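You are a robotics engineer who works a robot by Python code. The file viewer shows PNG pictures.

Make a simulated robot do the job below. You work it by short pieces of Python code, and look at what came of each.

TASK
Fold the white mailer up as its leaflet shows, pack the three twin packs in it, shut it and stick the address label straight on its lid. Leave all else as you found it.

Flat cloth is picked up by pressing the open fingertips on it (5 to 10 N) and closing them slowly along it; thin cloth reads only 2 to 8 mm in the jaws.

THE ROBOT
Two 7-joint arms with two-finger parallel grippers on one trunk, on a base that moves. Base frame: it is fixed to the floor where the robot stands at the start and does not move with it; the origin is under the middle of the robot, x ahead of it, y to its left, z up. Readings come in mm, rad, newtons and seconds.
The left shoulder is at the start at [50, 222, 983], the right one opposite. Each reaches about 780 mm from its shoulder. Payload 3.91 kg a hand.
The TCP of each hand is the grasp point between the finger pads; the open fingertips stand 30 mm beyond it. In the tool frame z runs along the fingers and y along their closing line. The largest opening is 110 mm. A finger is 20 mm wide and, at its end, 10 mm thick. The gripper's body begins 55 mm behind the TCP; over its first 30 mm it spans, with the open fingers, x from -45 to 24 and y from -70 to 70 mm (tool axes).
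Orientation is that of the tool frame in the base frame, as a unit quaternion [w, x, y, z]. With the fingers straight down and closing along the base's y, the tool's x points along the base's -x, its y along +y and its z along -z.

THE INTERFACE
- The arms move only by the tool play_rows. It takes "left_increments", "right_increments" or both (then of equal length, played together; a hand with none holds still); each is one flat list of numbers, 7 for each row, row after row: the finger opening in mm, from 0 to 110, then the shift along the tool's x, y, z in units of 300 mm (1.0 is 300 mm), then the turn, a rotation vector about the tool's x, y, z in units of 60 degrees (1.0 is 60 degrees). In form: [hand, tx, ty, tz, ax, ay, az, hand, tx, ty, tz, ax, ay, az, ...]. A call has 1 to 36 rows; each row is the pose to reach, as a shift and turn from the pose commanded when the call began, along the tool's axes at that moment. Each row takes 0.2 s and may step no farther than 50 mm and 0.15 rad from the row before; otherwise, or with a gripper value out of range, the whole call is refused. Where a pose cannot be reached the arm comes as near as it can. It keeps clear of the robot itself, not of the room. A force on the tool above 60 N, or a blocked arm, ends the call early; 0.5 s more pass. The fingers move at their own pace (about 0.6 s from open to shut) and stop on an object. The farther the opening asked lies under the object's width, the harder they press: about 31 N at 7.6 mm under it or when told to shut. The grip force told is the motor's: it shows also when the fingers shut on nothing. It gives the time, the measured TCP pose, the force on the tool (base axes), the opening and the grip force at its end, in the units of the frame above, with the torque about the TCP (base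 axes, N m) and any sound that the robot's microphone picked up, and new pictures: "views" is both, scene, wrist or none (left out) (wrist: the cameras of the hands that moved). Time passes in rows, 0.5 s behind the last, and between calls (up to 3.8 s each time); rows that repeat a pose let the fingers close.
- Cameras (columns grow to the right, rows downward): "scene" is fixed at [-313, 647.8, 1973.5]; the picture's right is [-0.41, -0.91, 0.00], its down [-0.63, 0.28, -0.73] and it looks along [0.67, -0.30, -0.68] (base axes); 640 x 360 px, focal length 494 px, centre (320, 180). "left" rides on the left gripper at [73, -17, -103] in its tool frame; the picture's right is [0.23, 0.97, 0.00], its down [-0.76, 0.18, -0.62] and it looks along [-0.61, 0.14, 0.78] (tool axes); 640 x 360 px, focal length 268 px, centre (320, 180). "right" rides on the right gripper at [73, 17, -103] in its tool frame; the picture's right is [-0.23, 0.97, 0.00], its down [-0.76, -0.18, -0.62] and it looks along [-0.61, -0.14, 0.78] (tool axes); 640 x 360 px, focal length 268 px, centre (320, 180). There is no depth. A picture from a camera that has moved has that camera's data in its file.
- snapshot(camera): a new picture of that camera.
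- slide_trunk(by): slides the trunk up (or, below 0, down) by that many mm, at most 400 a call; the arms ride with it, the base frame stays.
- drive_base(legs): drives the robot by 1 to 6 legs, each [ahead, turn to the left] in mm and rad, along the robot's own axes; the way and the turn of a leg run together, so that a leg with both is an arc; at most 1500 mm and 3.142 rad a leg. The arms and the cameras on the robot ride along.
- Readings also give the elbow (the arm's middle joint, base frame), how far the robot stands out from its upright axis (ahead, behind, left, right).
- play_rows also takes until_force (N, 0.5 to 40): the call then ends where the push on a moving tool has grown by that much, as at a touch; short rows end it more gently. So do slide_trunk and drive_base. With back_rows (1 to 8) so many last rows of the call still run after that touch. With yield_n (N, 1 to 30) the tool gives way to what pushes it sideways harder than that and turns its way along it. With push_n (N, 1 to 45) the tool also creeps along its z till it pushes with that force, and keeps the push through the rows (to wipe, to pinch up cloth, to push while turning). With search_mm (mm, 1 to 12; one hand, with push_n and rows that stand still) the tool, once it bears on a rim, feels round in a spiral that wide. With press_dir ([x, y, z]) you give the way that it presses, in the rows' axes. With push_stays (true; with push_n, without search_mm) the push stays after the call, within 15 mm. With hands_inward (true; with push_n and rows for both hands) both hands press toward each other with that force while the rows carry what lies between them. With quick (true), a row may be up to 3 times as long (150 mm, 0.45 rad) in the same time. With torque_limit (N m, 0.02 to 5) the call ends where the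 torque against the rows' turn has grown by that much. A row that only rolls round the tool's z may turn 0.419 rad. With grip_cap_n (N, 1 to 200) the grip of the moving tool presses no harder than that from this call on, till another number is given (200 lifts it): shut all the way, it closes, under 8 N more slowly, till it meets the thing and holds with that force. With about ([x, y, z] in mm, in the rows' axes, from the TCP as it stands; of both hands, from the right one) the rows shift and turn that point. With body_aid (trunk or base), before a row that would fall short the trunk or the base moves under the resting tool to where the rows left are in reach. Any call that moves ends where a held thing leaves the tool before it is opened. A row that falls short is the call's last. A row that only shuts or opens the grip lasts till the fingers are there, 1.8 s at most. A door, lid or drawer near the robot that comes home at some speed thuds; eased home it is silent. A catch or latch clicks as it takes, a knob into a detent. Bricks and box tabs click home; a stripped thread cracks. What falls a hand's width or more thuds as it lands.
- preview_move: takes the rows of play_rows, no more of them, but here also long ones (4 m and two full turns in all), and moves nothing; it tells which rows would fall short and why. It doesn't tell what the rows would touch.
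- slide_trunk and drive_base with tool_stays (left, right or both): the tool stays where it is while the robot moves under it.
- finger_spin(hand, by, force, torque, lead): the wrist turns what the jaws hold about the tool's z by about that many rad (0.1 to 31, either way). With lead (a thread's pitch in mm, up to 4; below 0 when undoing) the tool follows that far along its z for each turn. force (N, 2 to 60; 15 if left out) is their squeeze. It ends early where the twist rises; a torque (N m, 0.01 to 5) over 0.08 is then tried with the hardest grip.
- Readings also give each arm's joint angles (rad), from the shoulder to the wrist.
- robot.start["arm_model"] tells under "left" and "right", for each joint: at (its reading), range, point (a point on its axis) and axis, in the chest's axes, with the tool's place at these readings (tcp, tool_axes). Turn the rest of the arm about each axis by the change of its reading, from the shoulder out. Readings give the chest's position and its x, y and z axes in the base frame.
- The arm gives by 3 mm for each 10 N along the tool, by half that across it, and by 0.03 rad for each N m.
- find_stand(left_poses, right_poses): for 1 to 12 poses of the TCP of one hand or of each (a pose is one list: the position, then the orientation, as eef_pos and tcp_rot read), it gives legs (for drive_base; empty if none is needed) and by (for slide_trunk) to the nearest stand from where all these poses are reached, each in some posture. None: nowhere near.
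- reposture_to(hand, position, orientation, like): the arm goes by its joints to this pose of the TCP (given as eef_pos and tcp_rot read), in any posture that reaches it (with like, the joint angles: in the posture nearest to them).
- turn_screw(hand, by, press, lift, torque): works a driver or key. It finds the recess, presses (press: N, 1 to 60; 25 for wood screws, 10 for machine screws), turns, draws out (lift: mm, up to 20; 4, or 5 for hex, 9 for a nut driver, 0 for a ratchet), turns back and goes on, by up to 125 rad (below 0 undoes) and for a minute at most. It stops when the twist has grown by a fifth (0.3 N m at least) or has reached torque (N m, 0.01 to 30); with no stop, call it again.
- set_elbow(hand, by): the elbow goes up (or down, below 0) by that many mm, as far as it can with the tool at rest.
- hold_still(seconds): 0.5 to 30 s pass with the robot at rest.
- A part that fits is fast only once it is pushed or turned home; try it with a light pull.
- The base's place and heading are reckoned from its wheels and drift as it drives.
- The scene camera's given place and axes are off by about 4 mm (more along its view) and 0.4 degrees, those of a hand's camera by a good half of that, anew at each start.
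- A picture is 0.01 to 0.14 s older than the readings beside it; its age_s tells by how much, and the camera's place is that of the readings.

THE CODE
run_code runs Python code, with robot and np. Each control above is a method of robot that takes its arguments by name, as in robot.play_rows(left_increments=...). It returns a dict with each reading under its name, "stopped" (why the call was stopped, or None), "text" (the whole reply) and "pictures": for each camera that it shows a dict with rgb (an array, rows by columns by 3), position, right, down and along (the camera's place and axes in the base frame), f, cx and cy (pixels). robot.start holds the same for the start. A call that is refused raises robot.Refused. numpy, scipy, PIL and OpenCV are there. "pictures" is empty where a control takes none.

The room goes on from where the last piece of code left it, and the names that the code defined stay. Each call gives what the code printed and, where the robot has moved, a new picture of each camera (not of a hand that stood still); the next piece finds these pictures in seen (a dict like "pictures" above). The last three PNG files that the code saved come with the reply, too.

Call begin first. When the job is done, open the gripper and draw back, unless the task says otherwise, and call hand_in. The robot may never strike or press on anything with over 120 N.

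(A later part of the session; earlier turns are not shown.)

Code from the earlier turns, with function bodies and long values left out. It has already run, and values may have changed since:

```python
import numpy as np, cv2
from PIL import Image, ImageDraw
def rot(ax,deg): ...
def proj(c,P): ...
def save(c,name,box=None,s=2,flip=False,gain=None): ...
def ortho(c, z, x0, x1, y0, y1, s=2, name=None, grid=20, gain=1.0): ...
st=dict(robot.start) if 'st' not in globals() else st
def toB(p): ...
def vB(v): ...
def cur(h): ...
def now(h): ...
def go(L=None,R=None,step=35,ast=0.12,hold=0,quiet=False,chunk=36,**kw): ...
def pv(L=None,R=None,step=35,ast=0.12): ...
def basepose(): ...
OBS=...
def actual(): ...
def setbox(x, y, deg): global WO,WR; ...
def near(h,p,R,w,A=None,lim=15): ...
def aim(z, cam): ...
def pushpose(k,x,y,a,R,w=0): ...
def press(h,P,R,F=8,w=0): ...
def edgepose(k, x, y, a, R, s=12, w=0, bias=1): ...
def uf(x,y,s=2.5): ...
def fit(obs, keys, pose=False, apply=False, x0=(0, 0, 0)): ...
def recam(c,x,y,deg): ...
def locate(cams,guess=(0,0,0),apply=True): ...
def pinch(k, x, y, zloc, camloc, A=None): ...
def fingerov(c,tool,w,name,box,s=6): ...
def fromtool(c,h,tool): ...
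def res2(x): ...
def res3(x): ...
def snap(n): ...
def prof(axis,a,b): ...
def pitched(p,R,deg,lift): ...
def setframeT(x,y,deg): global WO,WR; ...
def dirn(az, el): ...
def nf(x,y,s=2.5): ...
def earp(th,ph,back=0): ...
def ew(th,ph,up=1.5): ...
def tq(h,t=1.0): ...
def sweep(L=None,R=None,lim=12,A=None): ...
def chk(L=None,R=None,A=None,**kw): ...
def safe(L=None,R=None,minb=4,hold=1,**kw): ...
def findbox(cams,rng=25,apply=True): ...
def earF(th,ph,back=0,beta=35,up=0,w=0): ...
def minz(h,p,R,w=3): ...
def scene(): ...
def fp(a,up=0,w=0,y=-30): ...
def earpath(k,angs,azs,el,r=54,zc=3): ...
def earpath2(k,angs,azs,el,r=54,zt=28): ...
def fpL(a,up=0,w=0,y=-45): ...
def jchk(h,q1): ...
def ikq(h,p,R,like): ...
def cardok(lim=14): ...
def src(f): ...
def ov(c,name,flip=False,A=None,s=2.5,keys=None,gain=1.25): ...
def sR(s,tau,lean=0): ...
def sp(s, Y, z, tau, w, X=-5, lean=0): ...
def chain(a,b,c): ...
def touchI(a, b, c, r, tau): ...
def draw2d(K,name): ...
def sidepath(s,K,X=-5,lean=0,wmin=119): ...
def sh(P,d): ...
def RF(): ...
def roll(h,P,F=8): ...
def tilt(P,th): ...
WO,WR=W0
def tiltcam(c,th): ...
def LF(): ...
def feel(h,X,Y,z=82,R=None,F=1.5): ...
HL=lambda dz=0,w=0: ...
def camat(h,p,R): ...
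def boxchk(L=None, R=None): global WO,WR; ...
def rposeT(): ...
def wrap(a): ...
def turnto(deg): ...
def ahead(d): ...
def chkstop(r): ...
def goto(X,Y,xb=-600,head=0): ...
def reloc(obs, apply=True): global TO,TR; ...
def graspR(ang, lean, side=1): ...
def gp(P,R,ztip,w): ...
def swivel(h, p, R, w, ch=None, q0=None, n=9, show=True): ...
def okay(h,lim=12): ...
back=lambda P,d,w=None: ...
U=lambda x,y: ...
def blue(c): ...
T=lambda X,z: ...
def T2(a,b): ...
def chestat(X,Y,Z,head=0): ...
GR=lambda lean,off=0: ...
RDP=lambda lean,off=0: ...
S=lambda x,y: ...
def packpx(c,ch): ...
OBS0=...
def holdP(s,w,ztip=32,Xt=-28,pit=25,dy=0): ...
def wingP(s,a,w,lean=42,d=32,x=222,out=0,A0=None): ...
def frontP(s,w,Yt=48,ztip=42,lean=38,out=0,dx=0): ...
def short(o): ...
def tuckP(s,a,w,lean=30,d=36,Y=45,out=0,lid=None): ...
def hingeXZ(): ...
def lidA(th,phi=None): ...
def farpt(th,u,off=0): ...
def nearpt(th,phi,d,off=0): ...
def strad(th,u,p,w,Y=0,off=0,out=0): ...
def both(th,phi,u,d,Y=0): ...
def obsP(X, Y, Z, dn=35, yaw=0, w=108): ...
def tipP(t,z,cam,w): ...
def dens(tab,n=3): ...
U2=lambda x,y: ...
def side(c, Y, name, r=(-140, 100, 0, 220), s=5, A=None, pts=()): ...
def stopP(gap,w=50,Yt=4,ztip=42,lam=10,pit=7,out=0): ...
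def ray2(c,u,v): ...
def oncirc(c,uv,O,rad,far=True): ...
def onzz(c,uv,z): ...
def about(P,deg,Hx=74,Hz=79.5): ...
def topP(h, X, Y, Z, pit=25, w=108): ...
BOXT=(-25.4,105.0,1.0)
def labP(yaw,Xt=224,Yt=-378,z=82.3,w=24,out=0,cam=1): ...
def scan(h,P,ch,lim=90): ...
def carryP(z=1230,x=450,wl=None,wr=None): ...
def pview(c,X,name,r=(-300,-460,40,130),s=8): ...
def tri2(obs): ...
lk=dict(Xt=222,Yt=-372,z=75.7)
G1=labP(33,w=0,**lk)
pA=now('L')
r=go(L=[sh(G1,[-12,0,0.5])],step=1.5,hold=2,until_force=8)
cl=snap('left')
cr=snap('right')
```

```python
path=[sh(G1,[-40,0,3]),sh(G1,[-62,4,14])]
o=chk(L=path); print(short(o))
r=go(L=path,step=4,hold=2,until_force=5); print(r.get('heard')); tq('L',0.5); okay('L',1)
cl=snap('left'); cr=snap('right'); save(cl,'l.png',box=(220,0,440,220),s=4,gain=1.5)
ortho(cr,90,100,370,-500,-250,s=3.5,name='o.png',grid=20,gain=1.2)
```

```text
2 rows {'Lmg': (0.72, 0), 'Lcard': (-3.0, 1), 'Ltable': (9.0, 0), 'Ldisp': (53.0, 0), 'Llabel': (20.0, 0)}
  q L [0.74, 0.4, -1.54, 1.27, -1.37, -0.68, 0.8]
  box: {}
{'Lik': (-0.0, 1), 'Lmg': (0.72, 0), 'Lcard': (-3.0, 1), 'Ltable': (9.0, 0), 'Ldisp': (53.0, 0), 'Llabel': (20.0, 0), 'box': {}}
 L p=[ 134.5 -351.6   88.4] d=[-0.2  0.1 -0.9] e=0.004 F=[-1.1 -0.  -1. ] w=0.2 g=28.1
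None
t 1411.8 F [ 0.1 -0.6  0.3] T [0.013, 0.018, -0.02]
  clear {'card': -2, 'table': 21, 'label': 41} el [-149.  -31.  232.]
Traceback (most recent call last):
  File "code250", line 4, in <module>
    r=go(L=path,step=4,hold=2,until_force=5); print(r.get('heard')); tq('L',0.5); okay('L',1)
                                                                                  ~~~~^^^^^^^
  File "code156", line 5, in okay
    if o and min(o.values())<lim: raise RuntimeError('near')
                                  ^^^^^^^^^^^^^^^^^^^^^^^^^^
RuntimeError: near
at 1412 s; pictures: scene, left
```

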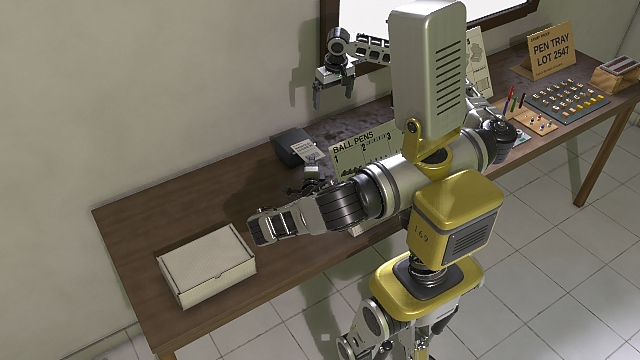

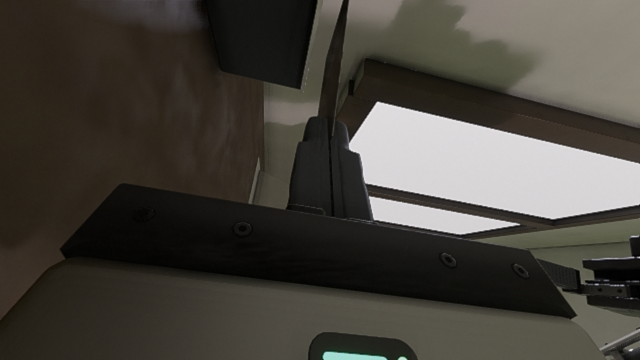

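```python
P=(*cur('L'),0)
path=[sh(P,[10,45,10]),sh(P,[20,90,90])]
o=chk(L=path); print(short(o))
r=go(L=path,step=8,hold=2,until_force=5); okay('L',10)
s1=scene(); cr=snap('right')
from PIL import ImageChops
a=np.array(Image.fromarray(robot.start['pictures']['scene']['rgb']).crop((260,90,480,240)).resize((880,600),Image.BICUBIC))
b=np.array(Image.fromarray(s1['rgb']).crop((260,90,480,240)).resize((880,600),Image.BICUBIC))
Image.fromarray(np.hstack([a,b])).save('cmp.png')
```

```text
5 rows {'Lmg': (0.86, 0), 'Lcard': (11.0, 0), 'Ltable': (24.0, 0), 'Llabel': (37.0, 0)}
  q L [0.88, 0.74, -1.49, 1.62, -1.19, -0.56, 0.72]
  box: {}
{'Lik': (-0.0, 4), 'Lmg': (0.86, 0), 'Lcard': (11.0, 0), 'Ltable': (24.0, 0), 'Llabel': (37.0, 0), 'box': {}}
 L p=[ 154.  -262.2  179.8] d=[-0.5 -0.4  0.3] e=0.004 F=[-0.2  0.1  0.5] w=0.2 g=27.5
  clear {} el [-160.   59.  292.]
at 1418 s; pictures: scene, left, cmp.png
```

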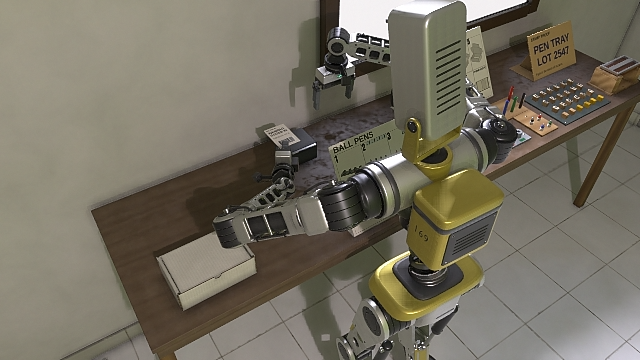

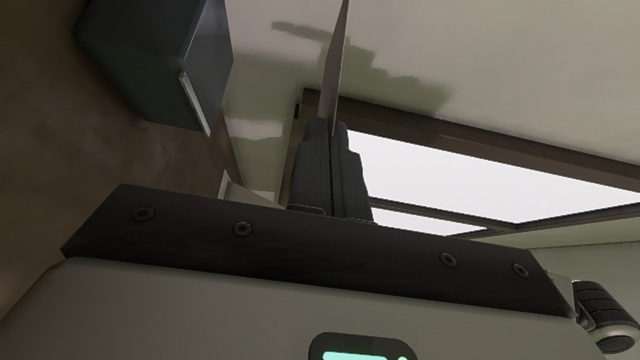

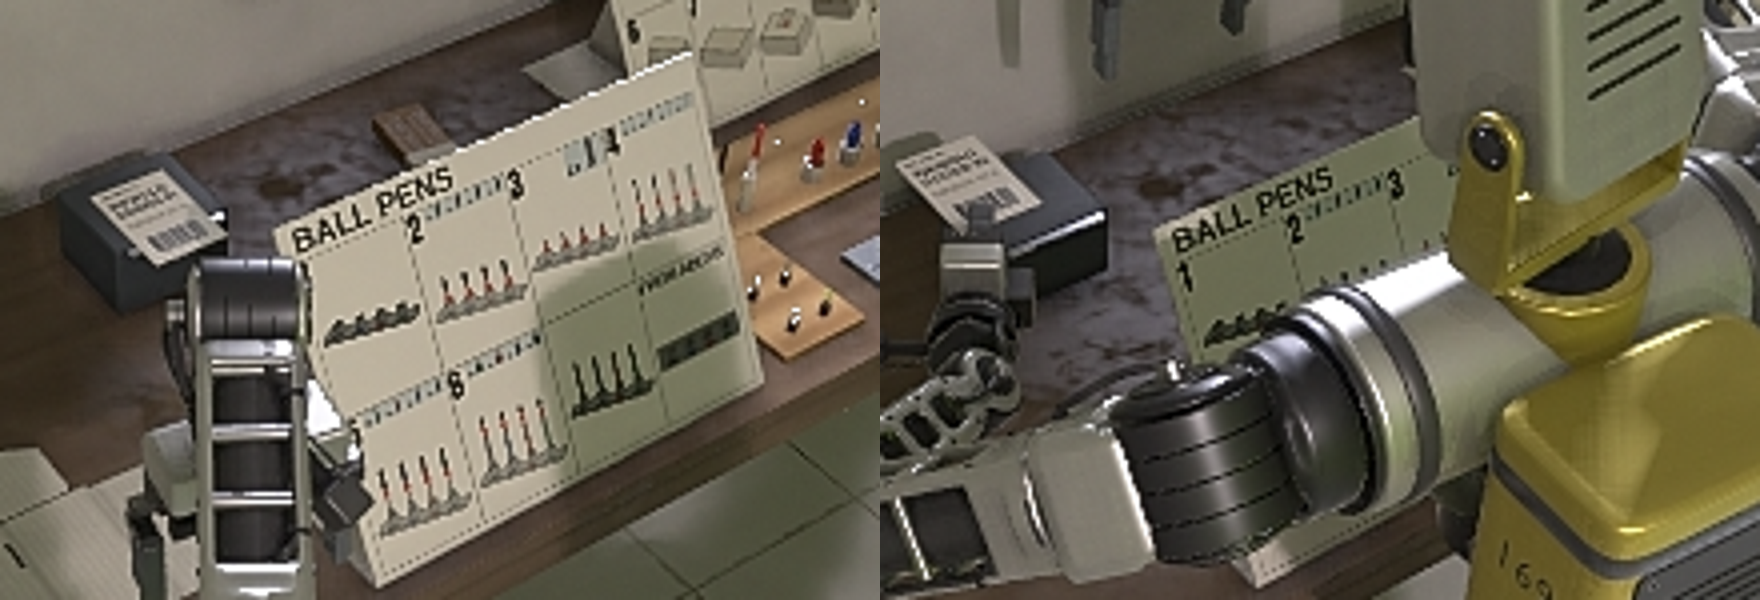

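```python
# label corners in the left tool's frame, from the top view taken at the grasp
LC=np.array([(207.3,-341.7,75.7),(206.8,-419.5,75.7),(323,-420,75.7),(323.5,-342,75.7)])
LT=(LC-pA[0])@pA[1]; print(LT.round(1))
b_,Rb=basepose(); RL_=cur('L')[1]
CLl=(toB(b_+Rb@np.array([410,200,1150.])),rot('z',-12)@RL_,0)
_,CR=carryP(wr=108)
r=safe(L=[sh((*cur('L'),0),[-20,60,100]),CLl],R=[CR,CR],hold=1); actual(); print(st['stands out'])
goto(-480,60); actual(); print(st['left_gripper_width'],st['left_grasp_force'])
```

```text
[[ 16.8  -0.4   1.6]
 [-48.8  -0.6  43.5]
 [ 14.   -1.2 141.3]
 [ 79.7  -1.1  99.3]]
12 rows {'Lmg': (0.11, 11), 'Rmg': (0.31, 6)}
  q L [1.02, 1.61, -1.33, 2.4, -1.38, -0.23, 1.17]
  q R [1.94, 1.09, -1.41, 2.2, 1.3, -1.51, 1.1]
  box: {}
 L p=[   5.9 -158.4  371.9] d=[ 1.6 -0.4  1.3] e=0.004 F=[-0.6  0.3  0.2] w=0.2 g=27.7
 R p=[  18.8 -587.5  450.5] d=[-1.4  1.3  0.3] e=0.003 F=[-0.5 -0.1 -0.2] w=107.6 g=0.0
L {} [1.072, 1.606, -1.361, 2.403, -1.353, -0.22, 1.157] elbow [-324.6  179.8  433.6]
R {} [1.874, 1.079, -1.328, 2.206, 1.278, -1.552, 1.105] elbow [-240.1 -823.2  485.9]
[474.0, 293.0, 583.0, 539.0]
at [-479.5   63.7   -0.3] 1435.7
L {} [1.068, 1.607, -1.361, 2.403, -1.36, -0.222, 1.161] elbow [-421.5  578.3  435. ]
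R {} [1.873, 1.077, -1.326, 2.208, 1.278, -1.553, 1.107] elbow [-280.5 -415.4  484.3]
0.2 27.9
at 1436 s; pictures: scene, right, left
```

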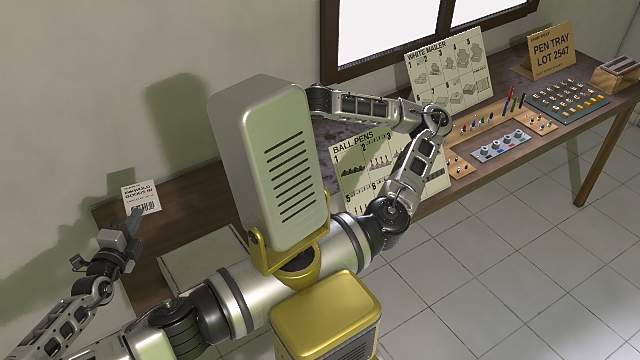

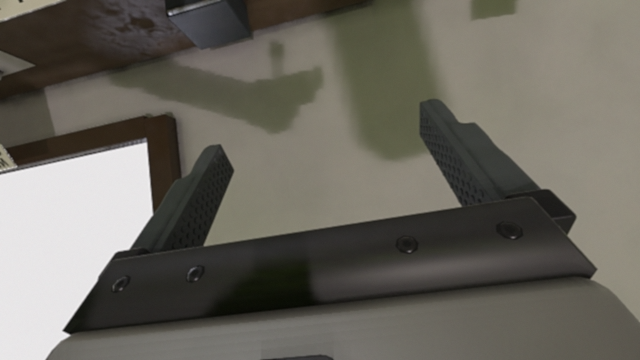

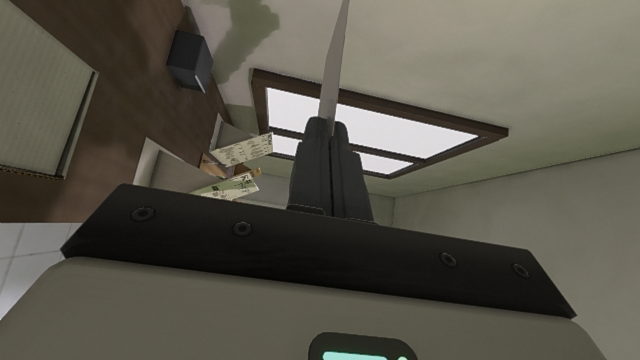

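```python
setframeT(*BOXT); OBS0['boxb']=OBS.pop('boxb')
TP=topP('R',-135,-50,400,pit=0); print(TP[0])
r=safe(R=[TP],hold=2); actual()
cr=snap('right'); ortho(cr,79,-120,120,-150,150,s=4,name='o.png',grid=20,gain=1.2)
```

```text
[-62. -67. 297.]
8 rows {'Rmg': (0.32, 0)}
  q R [1.73, 0.35, -1.59, 1.77, 1.72, -1.58, 1.41]
  box: {}
 R p=[-61.2 -66.7 297.4] d=[0.6 0.2 0.3] e=0.003 F=[-0.1  0.4 -0.1] w=107.6 g=0.1
L {} [1.073, 1.611, -1.356, 2.407, -1.346, -0.215, 1.155] elbow [-419.7  578.4  431. ]
R {} [1.637, 0.342, -1.471, 1.768, 1.658, -1.676, 1.41] elbow [-146.2 -242.3  457.1]
at 1438 s; pictures: scene, right, o.png
```

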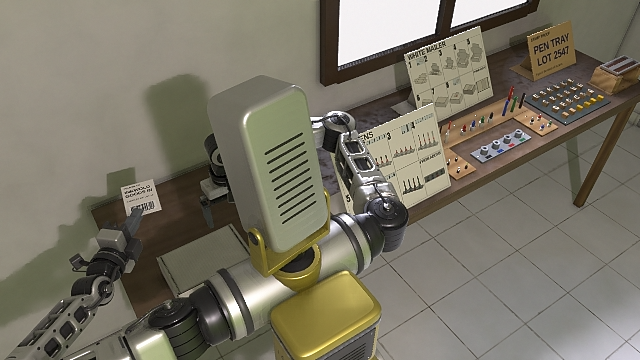

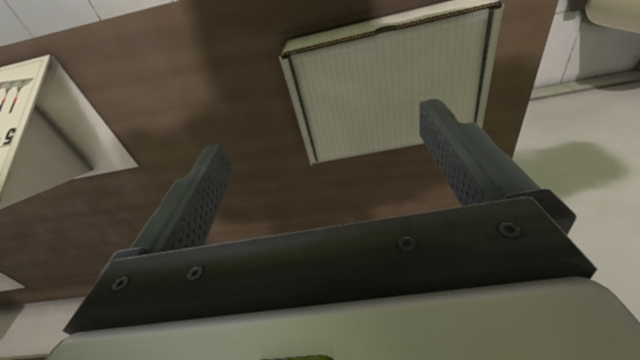

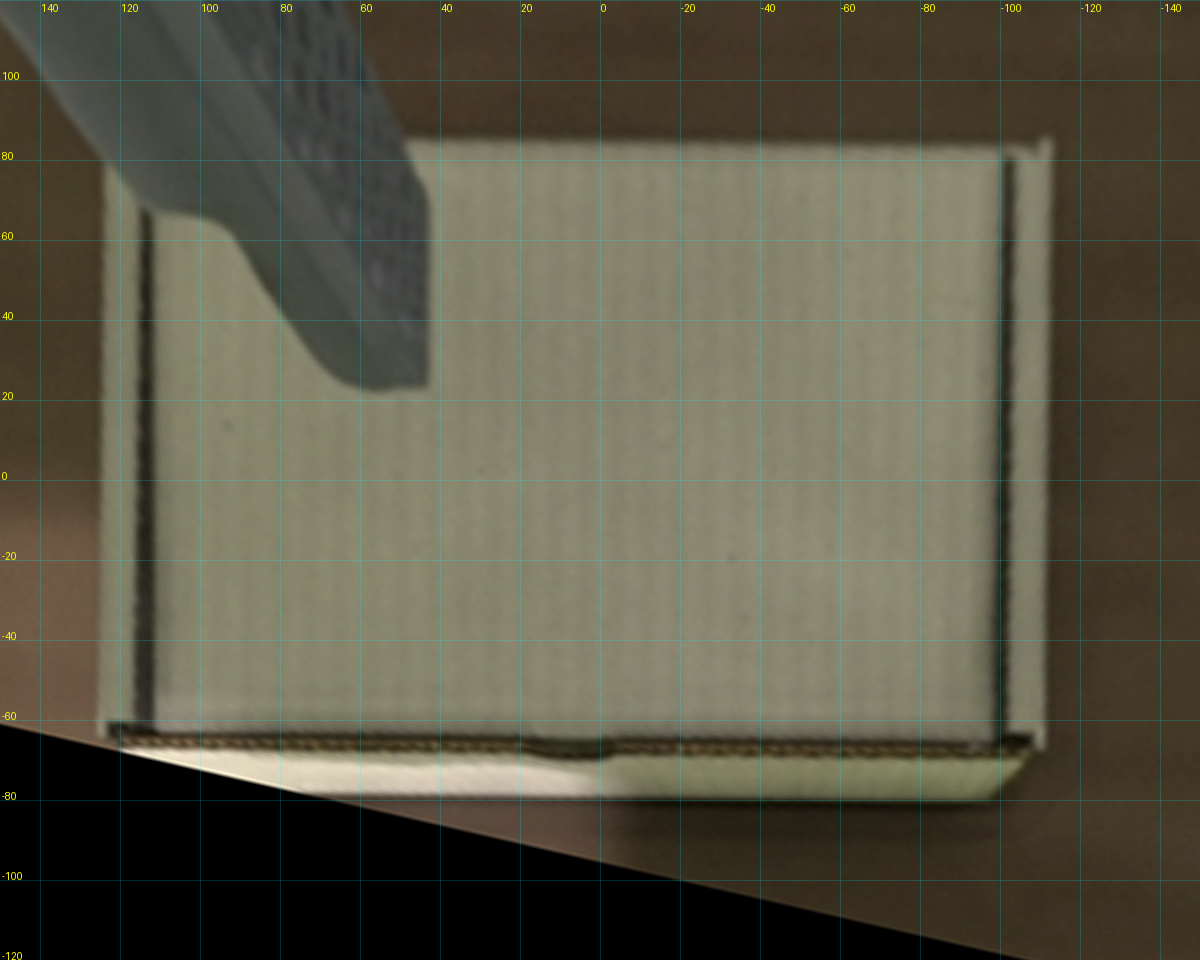

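```python
setbox(10.5,6.4,-0.6); TR=WR@rot('z',-BOXT[2]); TO=WO-TR@np.array([BOXT[0],BOXT[1],0.]); print(rposeT())
LT[:,1]=0
def labframe(LT):
    ex=LT[2]+LT[3]-LT[0]-LT[1]; ex/=np.linalg.norm(ex); ey0=LT[0]+LT[3]-LT[1]-LT[2]; ey0/=np.linalg.norm(ey0); ez=np.array([0,1.,0])
    ex=ex+np.cross(ey0,ez); ex/=np.linalg.norm(ex); return np.column_stack([ex,np.cross(ez,ex),ez]),(LT[2]+LT[3])/2
def layP(h,beta=9,X=59,Y=-19,yaw=0,w=0,z0=80.2):
    M,far=labframe(LT); R=rot('z',yaw)@rot('y',beta)@M.T
    return (np.array([X,Y,z0+h])-R@far,R,w)
P=layP(0); print(P[0],P[1][:,2],(LT@P[1].T+P[0]).round(1)); print(near('L',P[0],P[1],0,lim=30),near('L',P[0],P[1],6,lim=12),minz('L',P[0],P[1]))
path=[sh(layP(120),[-10,60,0]),layP(60),layP(14)]
o=chk(L=path+[P]); print(short(o),o.get('LR')); pv(L=path+[P])
```

```text
box in table frame [-15.  111.6   0. ] 0.4
[-488.8   52.2    0.3]
[-66.    6.5 100. ] [ 0.8 -0.5 -0.1] [[-55.7  19.7  98.4]
 [-55.8 -58.1  98.4]
 [ 58.9 -58.   80.2]
 [ 59.1  20.   80.2]]
{'F:f': 6, 'F:BODY': 24, 'lid:f': 6, 'T:f': 7, 'eFl:BODY': 29, 'Sl:BODY': 28} {'F:f': 3, 'lid:f': 3, 'T:f': 4} 36.0
11 rows {'Lmg': (0.07, 1), 'Ltable': (36.0, 10), 'LR': (51.0, 7)}
  q L [0.59, 0.77, -1.61, 1.92, -1.14, -0.8, 0.47]
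  box: {'L F:f': (6, 1.0), 'L lid:f': (6, 1.0), 'L T:f': (7, 1.0)}
{'Lik': (-0.0, 10), 'Lmg': (0.07, 1), 'Ltable': (36.0, 10), 'LR': (51.0, 7), 'box': {'L F:f': (6, 1.0), 'L lid:f': (6, 1.0), 'L T:f': (7, 1.0)}} (51.0, 7)
11 rows: every row is in reach
at 1438 s; pictures: scene
```

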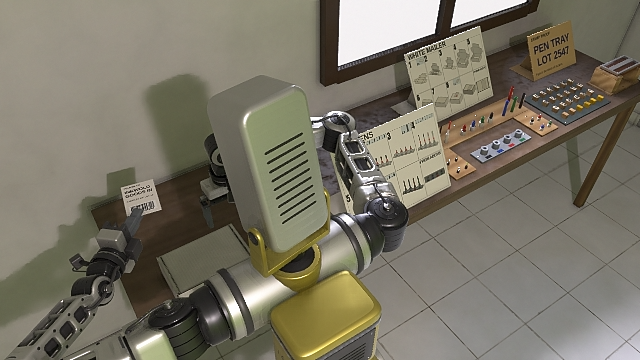

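```python
path=[sh(layP(95),[-5,120,0]),layP(50),layP(14)]
r=safe(L=path,hold=3,step=20); actual()
cl=snap('left'); cr=snap('right')
def tiltview(c,P,name,s=4,r=(-90,90,-130,130)):
    # rectify onto the label's plane, drawn over box X,Y
    pts=LT@P[1].T+P[0]; n=P[1][:,1]; o=pts.mean(0)
    xs=np.arange(r[1],r[0],-1/s); ys=np.arange(r[3],r[2],-1/s); Yg,Xg=np.meshgrid(ys,xs)
    Zg=o[2]-(n[0]*(Xg-o[0])+n[1]*(Yg-o[1]))/n[2]
    uv=proj(c,np.stack([Xg,Yg,Zg],-1).reshape(-1,3)).reshape(*Xg.shape,2).astype(np.float32)-0.5
    im=cv2.remap(np.clip(c['rgb']*1.15,0,255).astype(np.uint8),uv[...,0],uv[...,1],cv2.INTER_CUBIC)
    q=np.stack([(r[3]-pts[:,1])*s,(r[1]-pts[:,0])*s],1); cv2.polylines(im,[q.round().astype(np.int32)],True,(255,0,0),1,cv2.LINE_AA)
    Image.fromarray(im).save(name); return im
im=tiltview(cr,now('L'),'z.png'); ortho(cr,79.5,-90,90,-130,130,s=4,name='o.png',grid=20,gain=1.15); save(cl,'l.png',s=2,gain=1.3)
```

```text
12 rows {'Lmg': (0.11, 0), 'Ltable': (50.0, 11), 'LR': (58.0, 9)}
  q L [0.6, 0.79, -1.6, 1.97, -1.1, -0.8, 0.42]
  box: {}
 L p=[-67.1   6.2 115.6] d=[-0.8 -0.2  1.1] e=0.002 F=[ 0.6 -0.1  0.1] w=0.2 g=27.9
L {'tableF': 99, 'table': 51} [0.665, 0.78, -1.686, 1.967, -1.087, -0.853, 0.454] elbow [-307.   468.7  259.6]
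R {} [1.632, 0.344, -1.475, 1.772, 1.651, -1.67, 1.412] elbow [-152.4 -252.   454.7]
at 1442 s; pictures: scene, left, z.png, o.png, l.png
```

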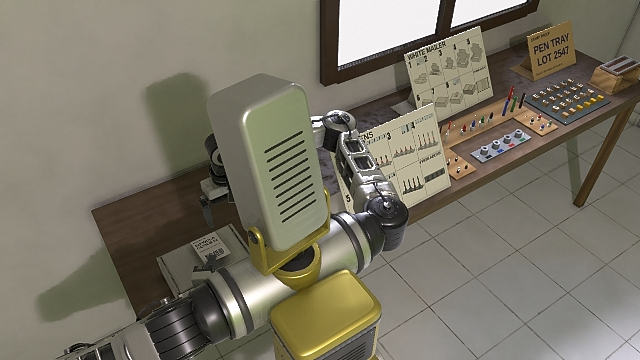

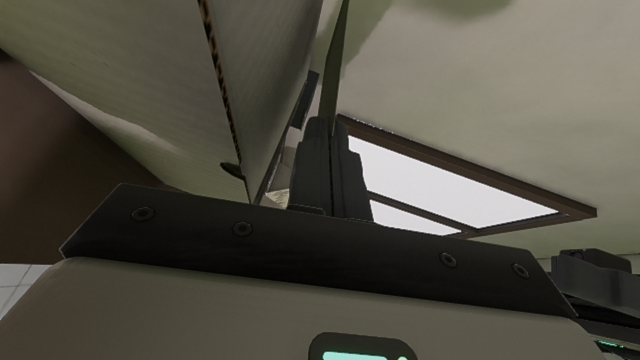

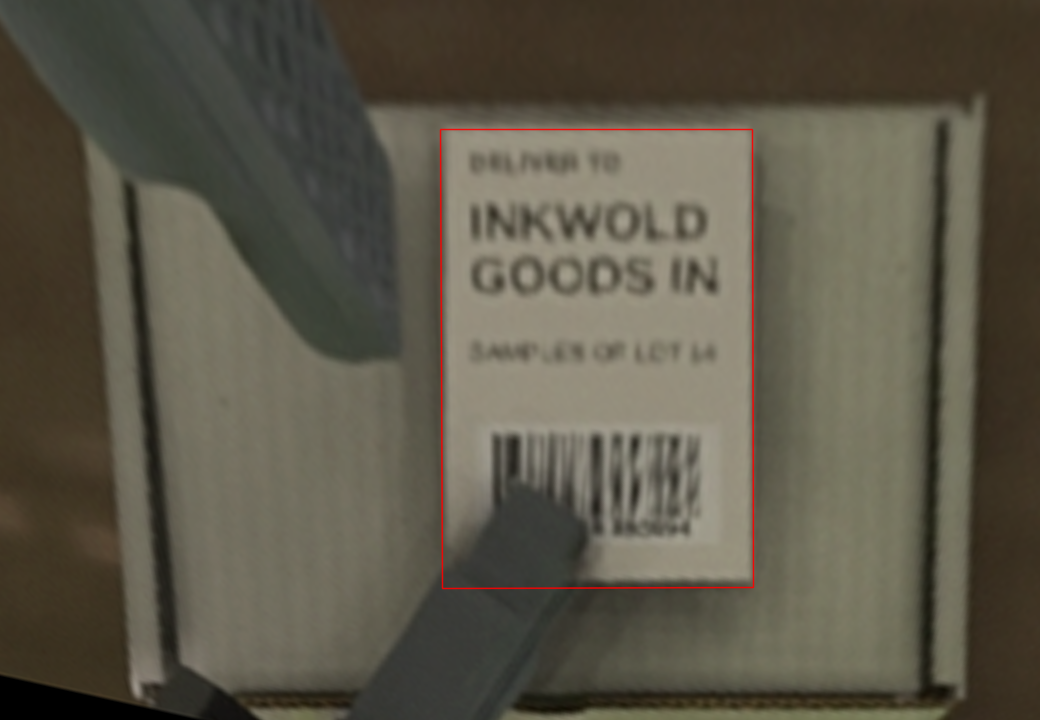

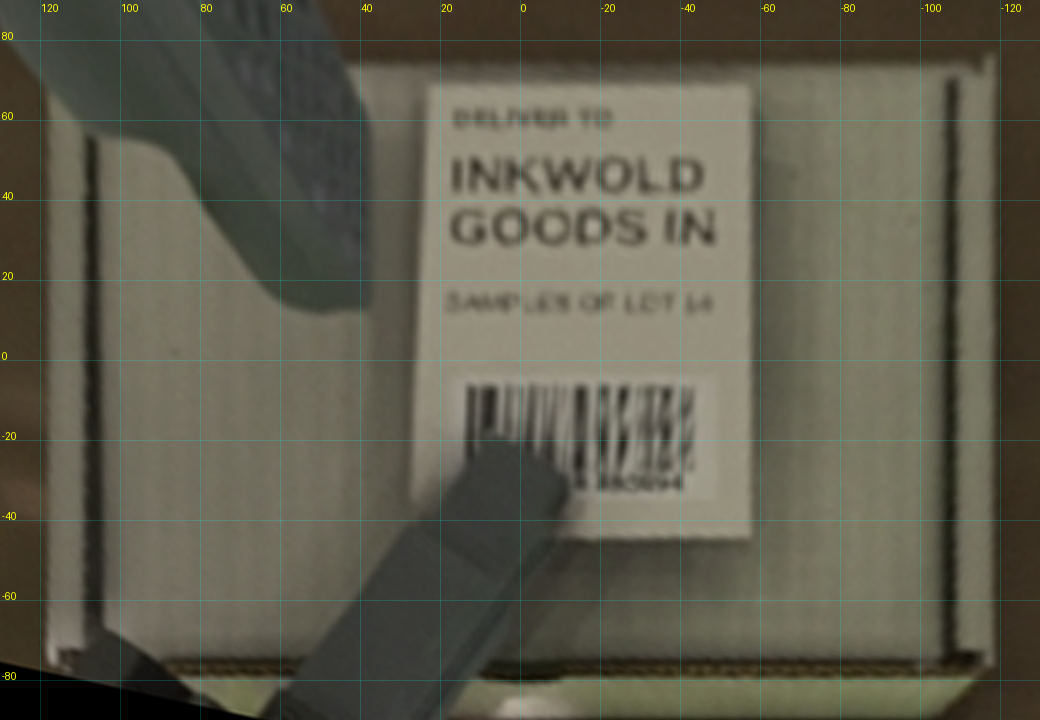

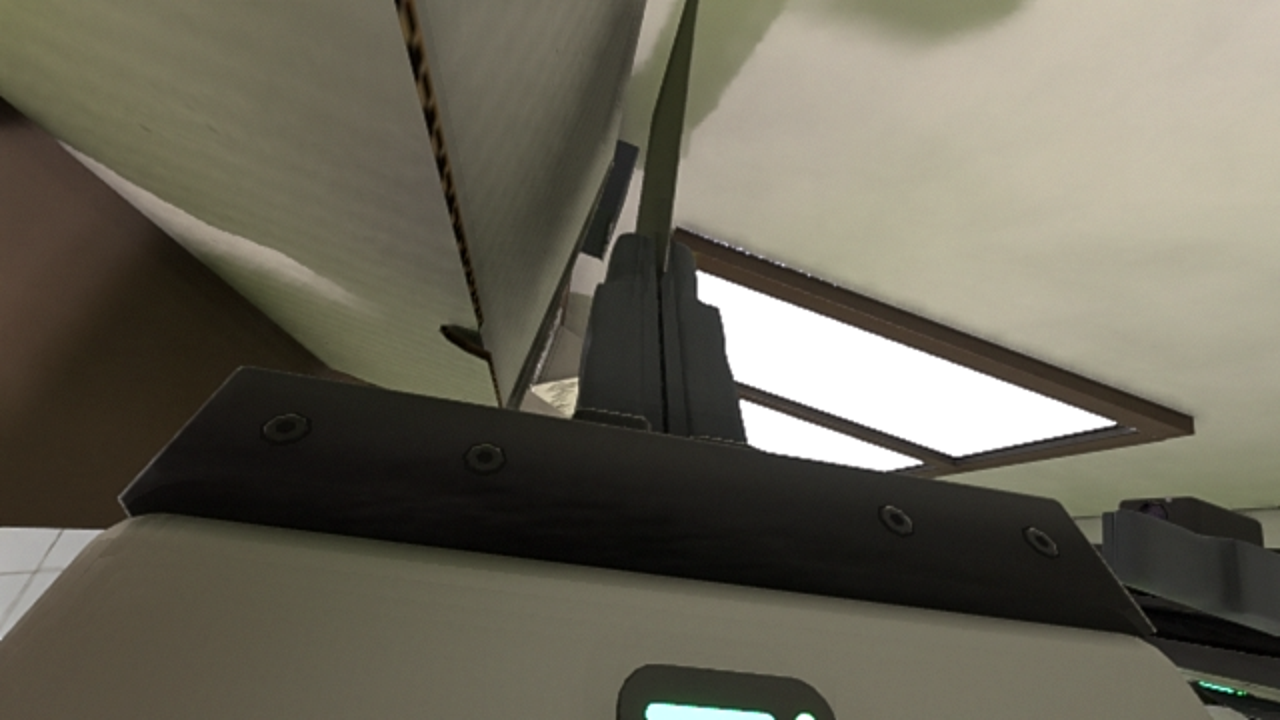

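```python
def pressR(X,Y,z,w=44,pit=8):
    R=aim([np.sin(np.radians(pit)),0,-np.cos(np.radians(pit))],[-1,0,0])
    return (np.array([X,Y,z])-30*R[:,2]-10*R[:,0],R,w)
o=chk(R=[pressR(51,-19,170),pressR(51,-19,80)],L=[layP(14),layP(0)]); print(short(o),o.get('LR'))
r=safe(R=[pressR(45,-30,210,w=44),pressR(51,-19,112)],hold=1,step=20)
r=go(L=[layP(3)],step=1.5,hold=2,until_force=1.5); print(r.get('heard'))
cl=snap('left'); cr=snap('right'); save(cl,'l.png',box=(240,0,400,220),s=5,gain=1.5); save(cr,'r.png',s=2,flip=True,gain=1.2)
```

```text
8 rows {'Lmg': (0.55, 4), 'Ltable': (36.0, 7), 'Rmg': (0.39, 0), 'LR': (55.0, 7)}
  q L [0.58, 0.77, -1.61, 1.91, -1.16, -0.8, 0.48]
  q R [1.35, -0.01, -1.72, 1.01, 1.33, -1.27, 1.08]
  box: {'L F:f': (6, 1.0), 'L lid:f': (6, 1.0), 'L T:f': (7, 1.0), 'R lid:f': (-1, 1.0), 'R B:f': (3, 1.0)}
{'Lik': (-0.0, 7), 'Lmg': (0.55, 4), 'Ltable': (36.0, 7), 'Rik': (-0.0, 7), 'Rmg': (0.39, 0), 'LR': (55.0, 7), 'box': {'L F:f': (6, 1.0), 'L lid:f': (6, 1.0), 'L T:f': (7, 1.0), 'R lid:f': (-1, 1.0), 'R B:f': (3, 1.0)}} (55.0, 7)
8 rows {'Rmg': (0.38, 0)}
  q R [1.42, 0.01, -1.71, 1.07, 1.37, -1.31, 1.1]
  box: {}
 R p=[ 56.9 -20.5 141.8] d=[ 0.1 -1.  -0.9] e=0.002 F=[-0.7  0.4 -0.4] w=44.0 g=0.0
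 L p=[-66.4   8.2 104.7] d=[-0.3  1.2  1.2] e=0.001 F=[ 0.6 -0.4  0.2] w=0.2 g=28.3
None
at 1447 s; pictures: scene, right, left, l.png, r.png
```

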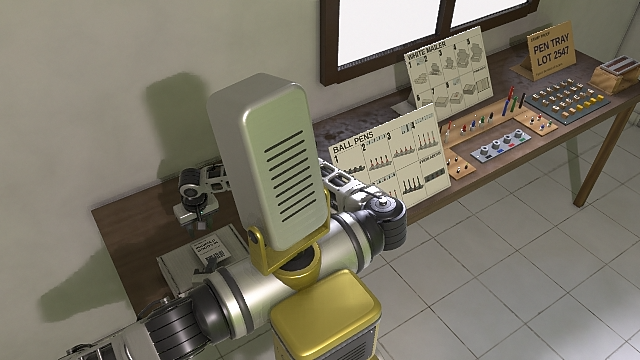

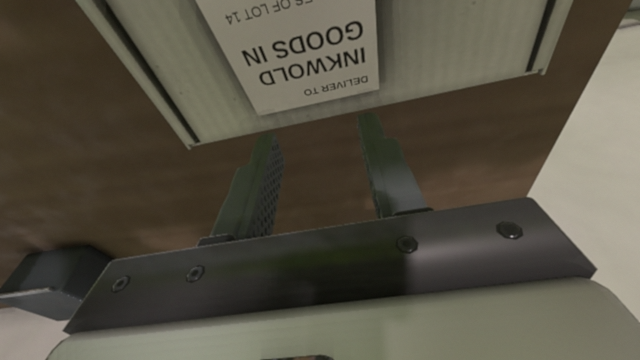

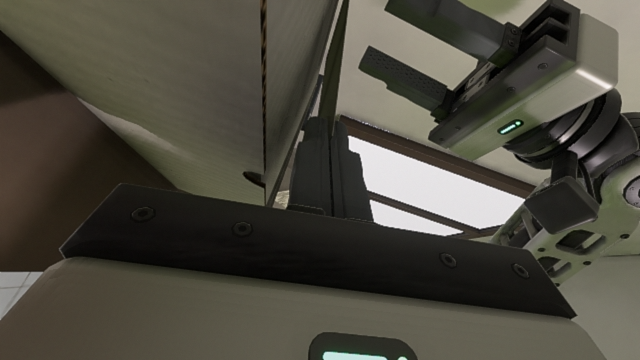

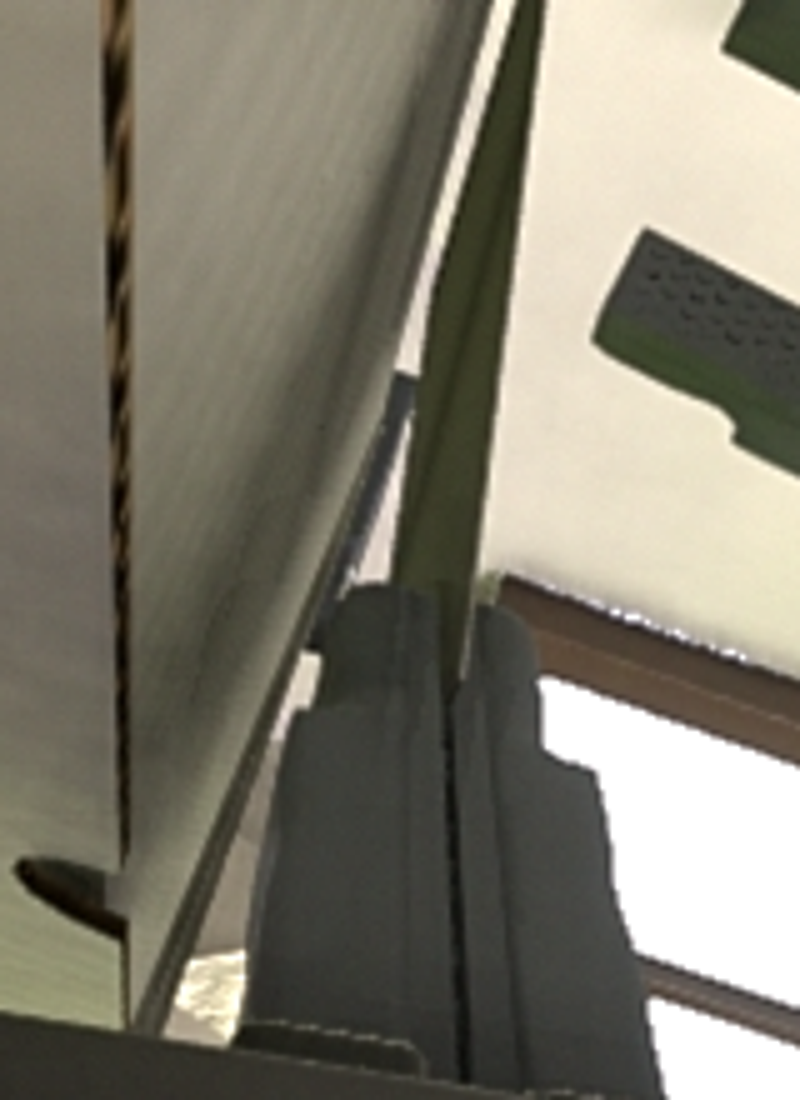

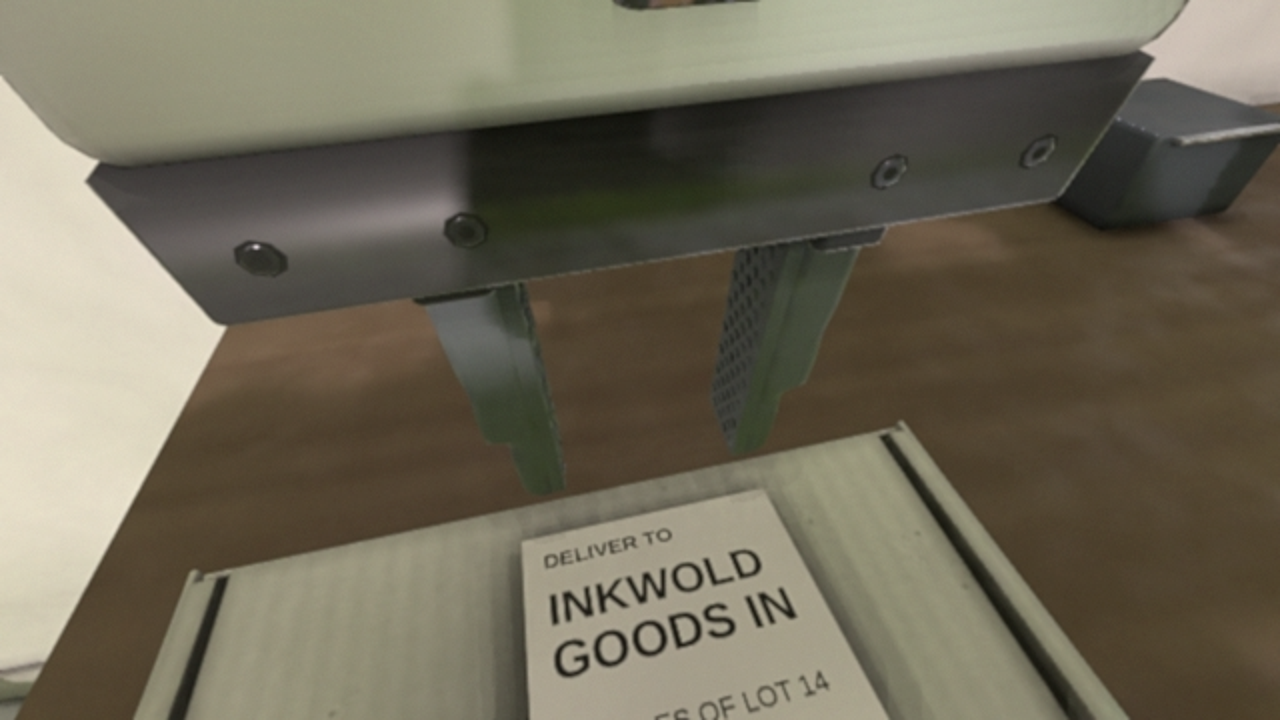

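```python
r=go(L=[layP(-0.3)],step=0.7,hold=2,until_force=1.5); print(r.get('heard'))
c0=snap('left')
r=go(R=[pressR(51,-19,90)],step=5,hold=1)
r=go(R=[pressR(51,-19,78)],step=0.6,until_force=2.5); print(r.get('heard')); tq('R',0.5); tq('L',0.5)
p,R=now('R'); print('edge',p+30*R[:,2]+10*R[:,0])
cl=snap('left'); cr=snap('right')
a=[np.clip(c['rgb'][0:220,240:400]*1.5,0,255).astype(np.uint8) for c in (c0,cl)]; Image.fromarray(np.hstack(a)).resize((1600,1100),Image.BICUBIC).save('l.png'); save(cr,'r.png',s=2,flip=True,gain=1.2)
```

```text
L p=[-66.1   6.3  99.3] d=[-0.1 -0.2 -0.3] e=0.001 F=[0.3 1.2 0.8] w=0.2 g=27.7
None
 R p=[ 57.4 -19.7 120.7] d=[ 0.5 -0.5 -0.3] e=0.003 F=[-0.6  0.2  0. ] w=44.0 g=0.1
STOP stopped in row 17 (right hand): the force on the tool changed by as much as was asked; the commanded pose now 
 R p=[ 55.9 -17.9 112.6] d=[0. 0. 0.] e=0.000 F=[ 0.2  0.2 -0.3] w=44.0 g=0.1
None
t 1454.7 F [0.5 0.1 0.3] T [0.025, 0.026, 0.0]
t 1455.2 F [-0.3  0.9  0.9] T [-0.043, -0.074, 0.0]
edge [ 50.7 -18.4  82.4]
at 1455 s; pictures: scene, right, left, l.png, r.png
```

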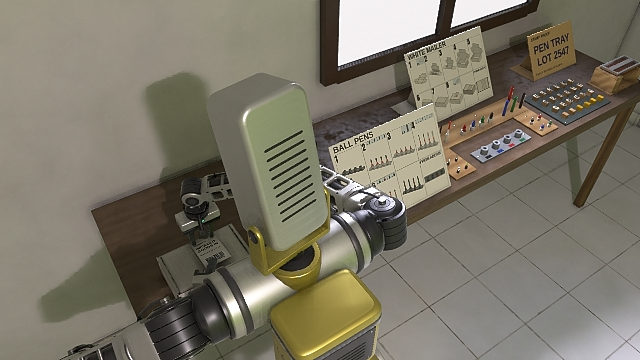

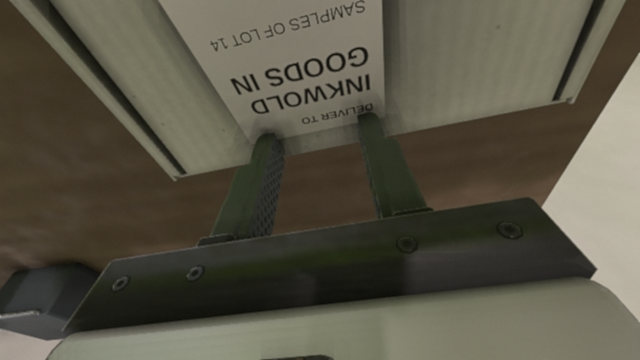

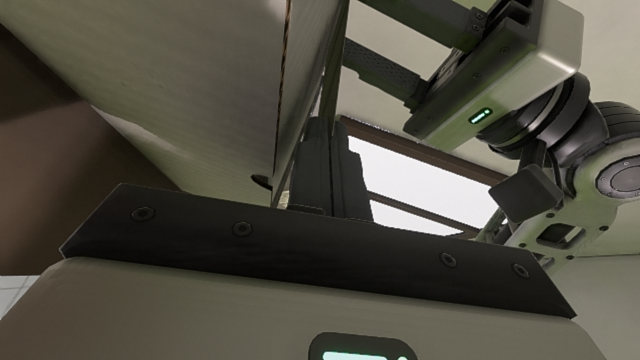

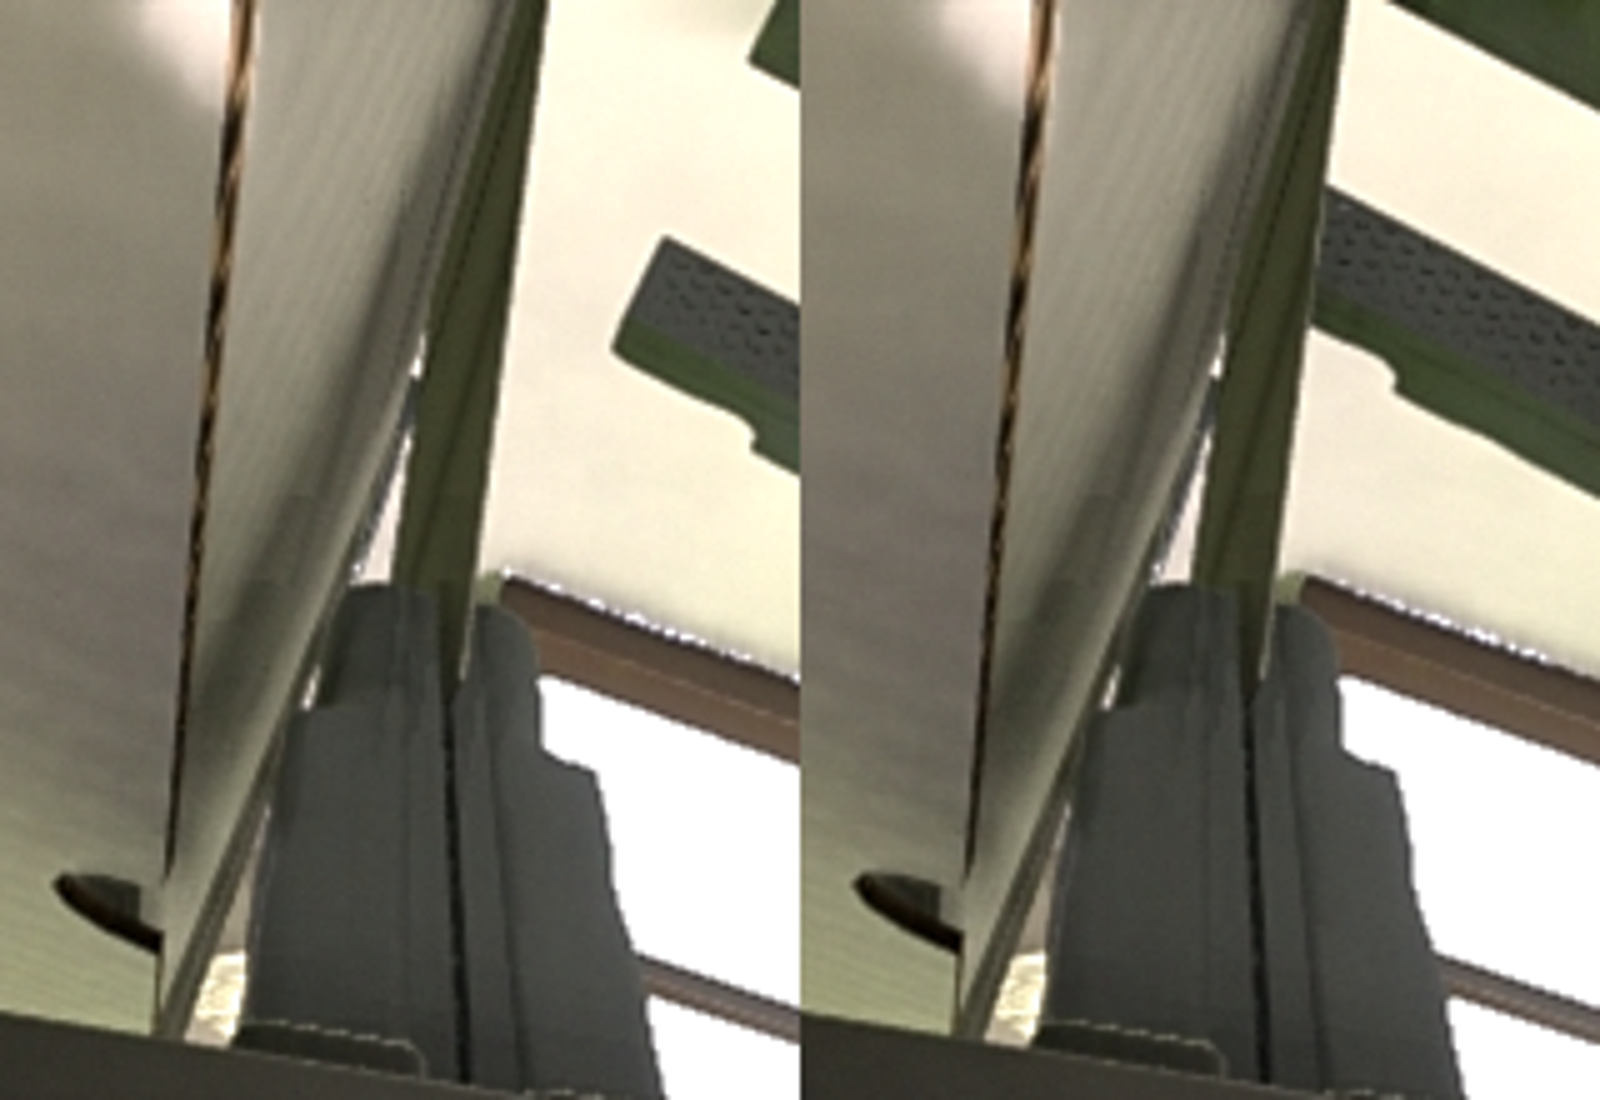

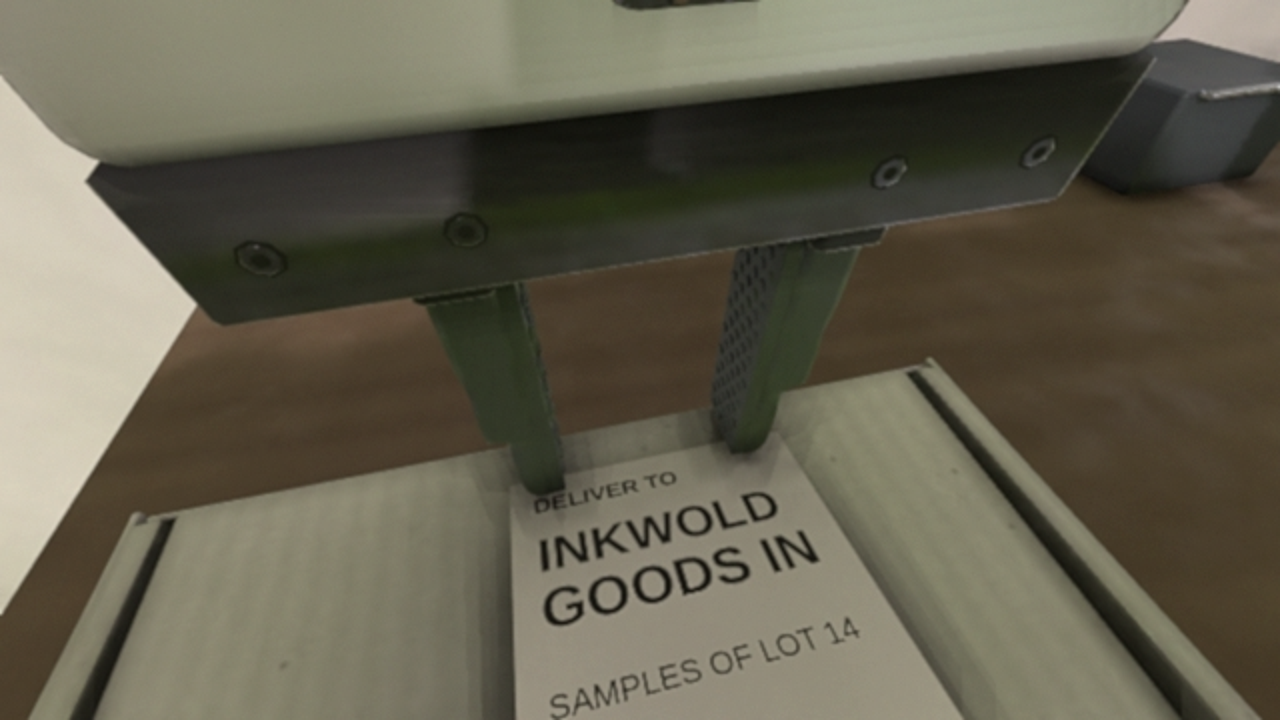

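```python
PR=(*cur('R'),44)
r=go(R=[sh(PR,[0,0,-2.5])],step=0.7,hold=3); tq('R',0.5); tq('L',0.5)
Fz=vB(st['right_contact_force'])[2]
PL=layP(-0.3,w=5)
r=go(L=[sh(PL,[0,0,0.8])],hold=4); tq('R',0.5)
cl=snap('left'); cr=snap('right'); save(cl,'l.png',box=(240,0,400,220),s=5,gain=1.5); save(cr,'r.png',s=2,flip=True,gain=1.2)
```

```text
R p=[ 57.3 -17.7 112.8] d=[1.4 0.2 2.7] e=0.003 F=[-0.8 -0.9  4.1] w=44.0 g=0.0
t 1457.2 F [-0.7 -0.2  4. ] T [-0.026, 0.025, 0.04]
t 1457.7 F [0.9 0.4 0. ] T [-0.062, -0.071, 0.02]
 L p=[-66.6   6.8 101.1] d=[-0.5  0.3  0.4] e=0.001 F=[-0.  -0.7  0.1] w=4.0 g=0.2
t 1459.3 F [0.6 0.3 3.3] T [0.007, 0.039, -0.02]
at 1459 s; pictures: scene, left, l.png, r.png
```

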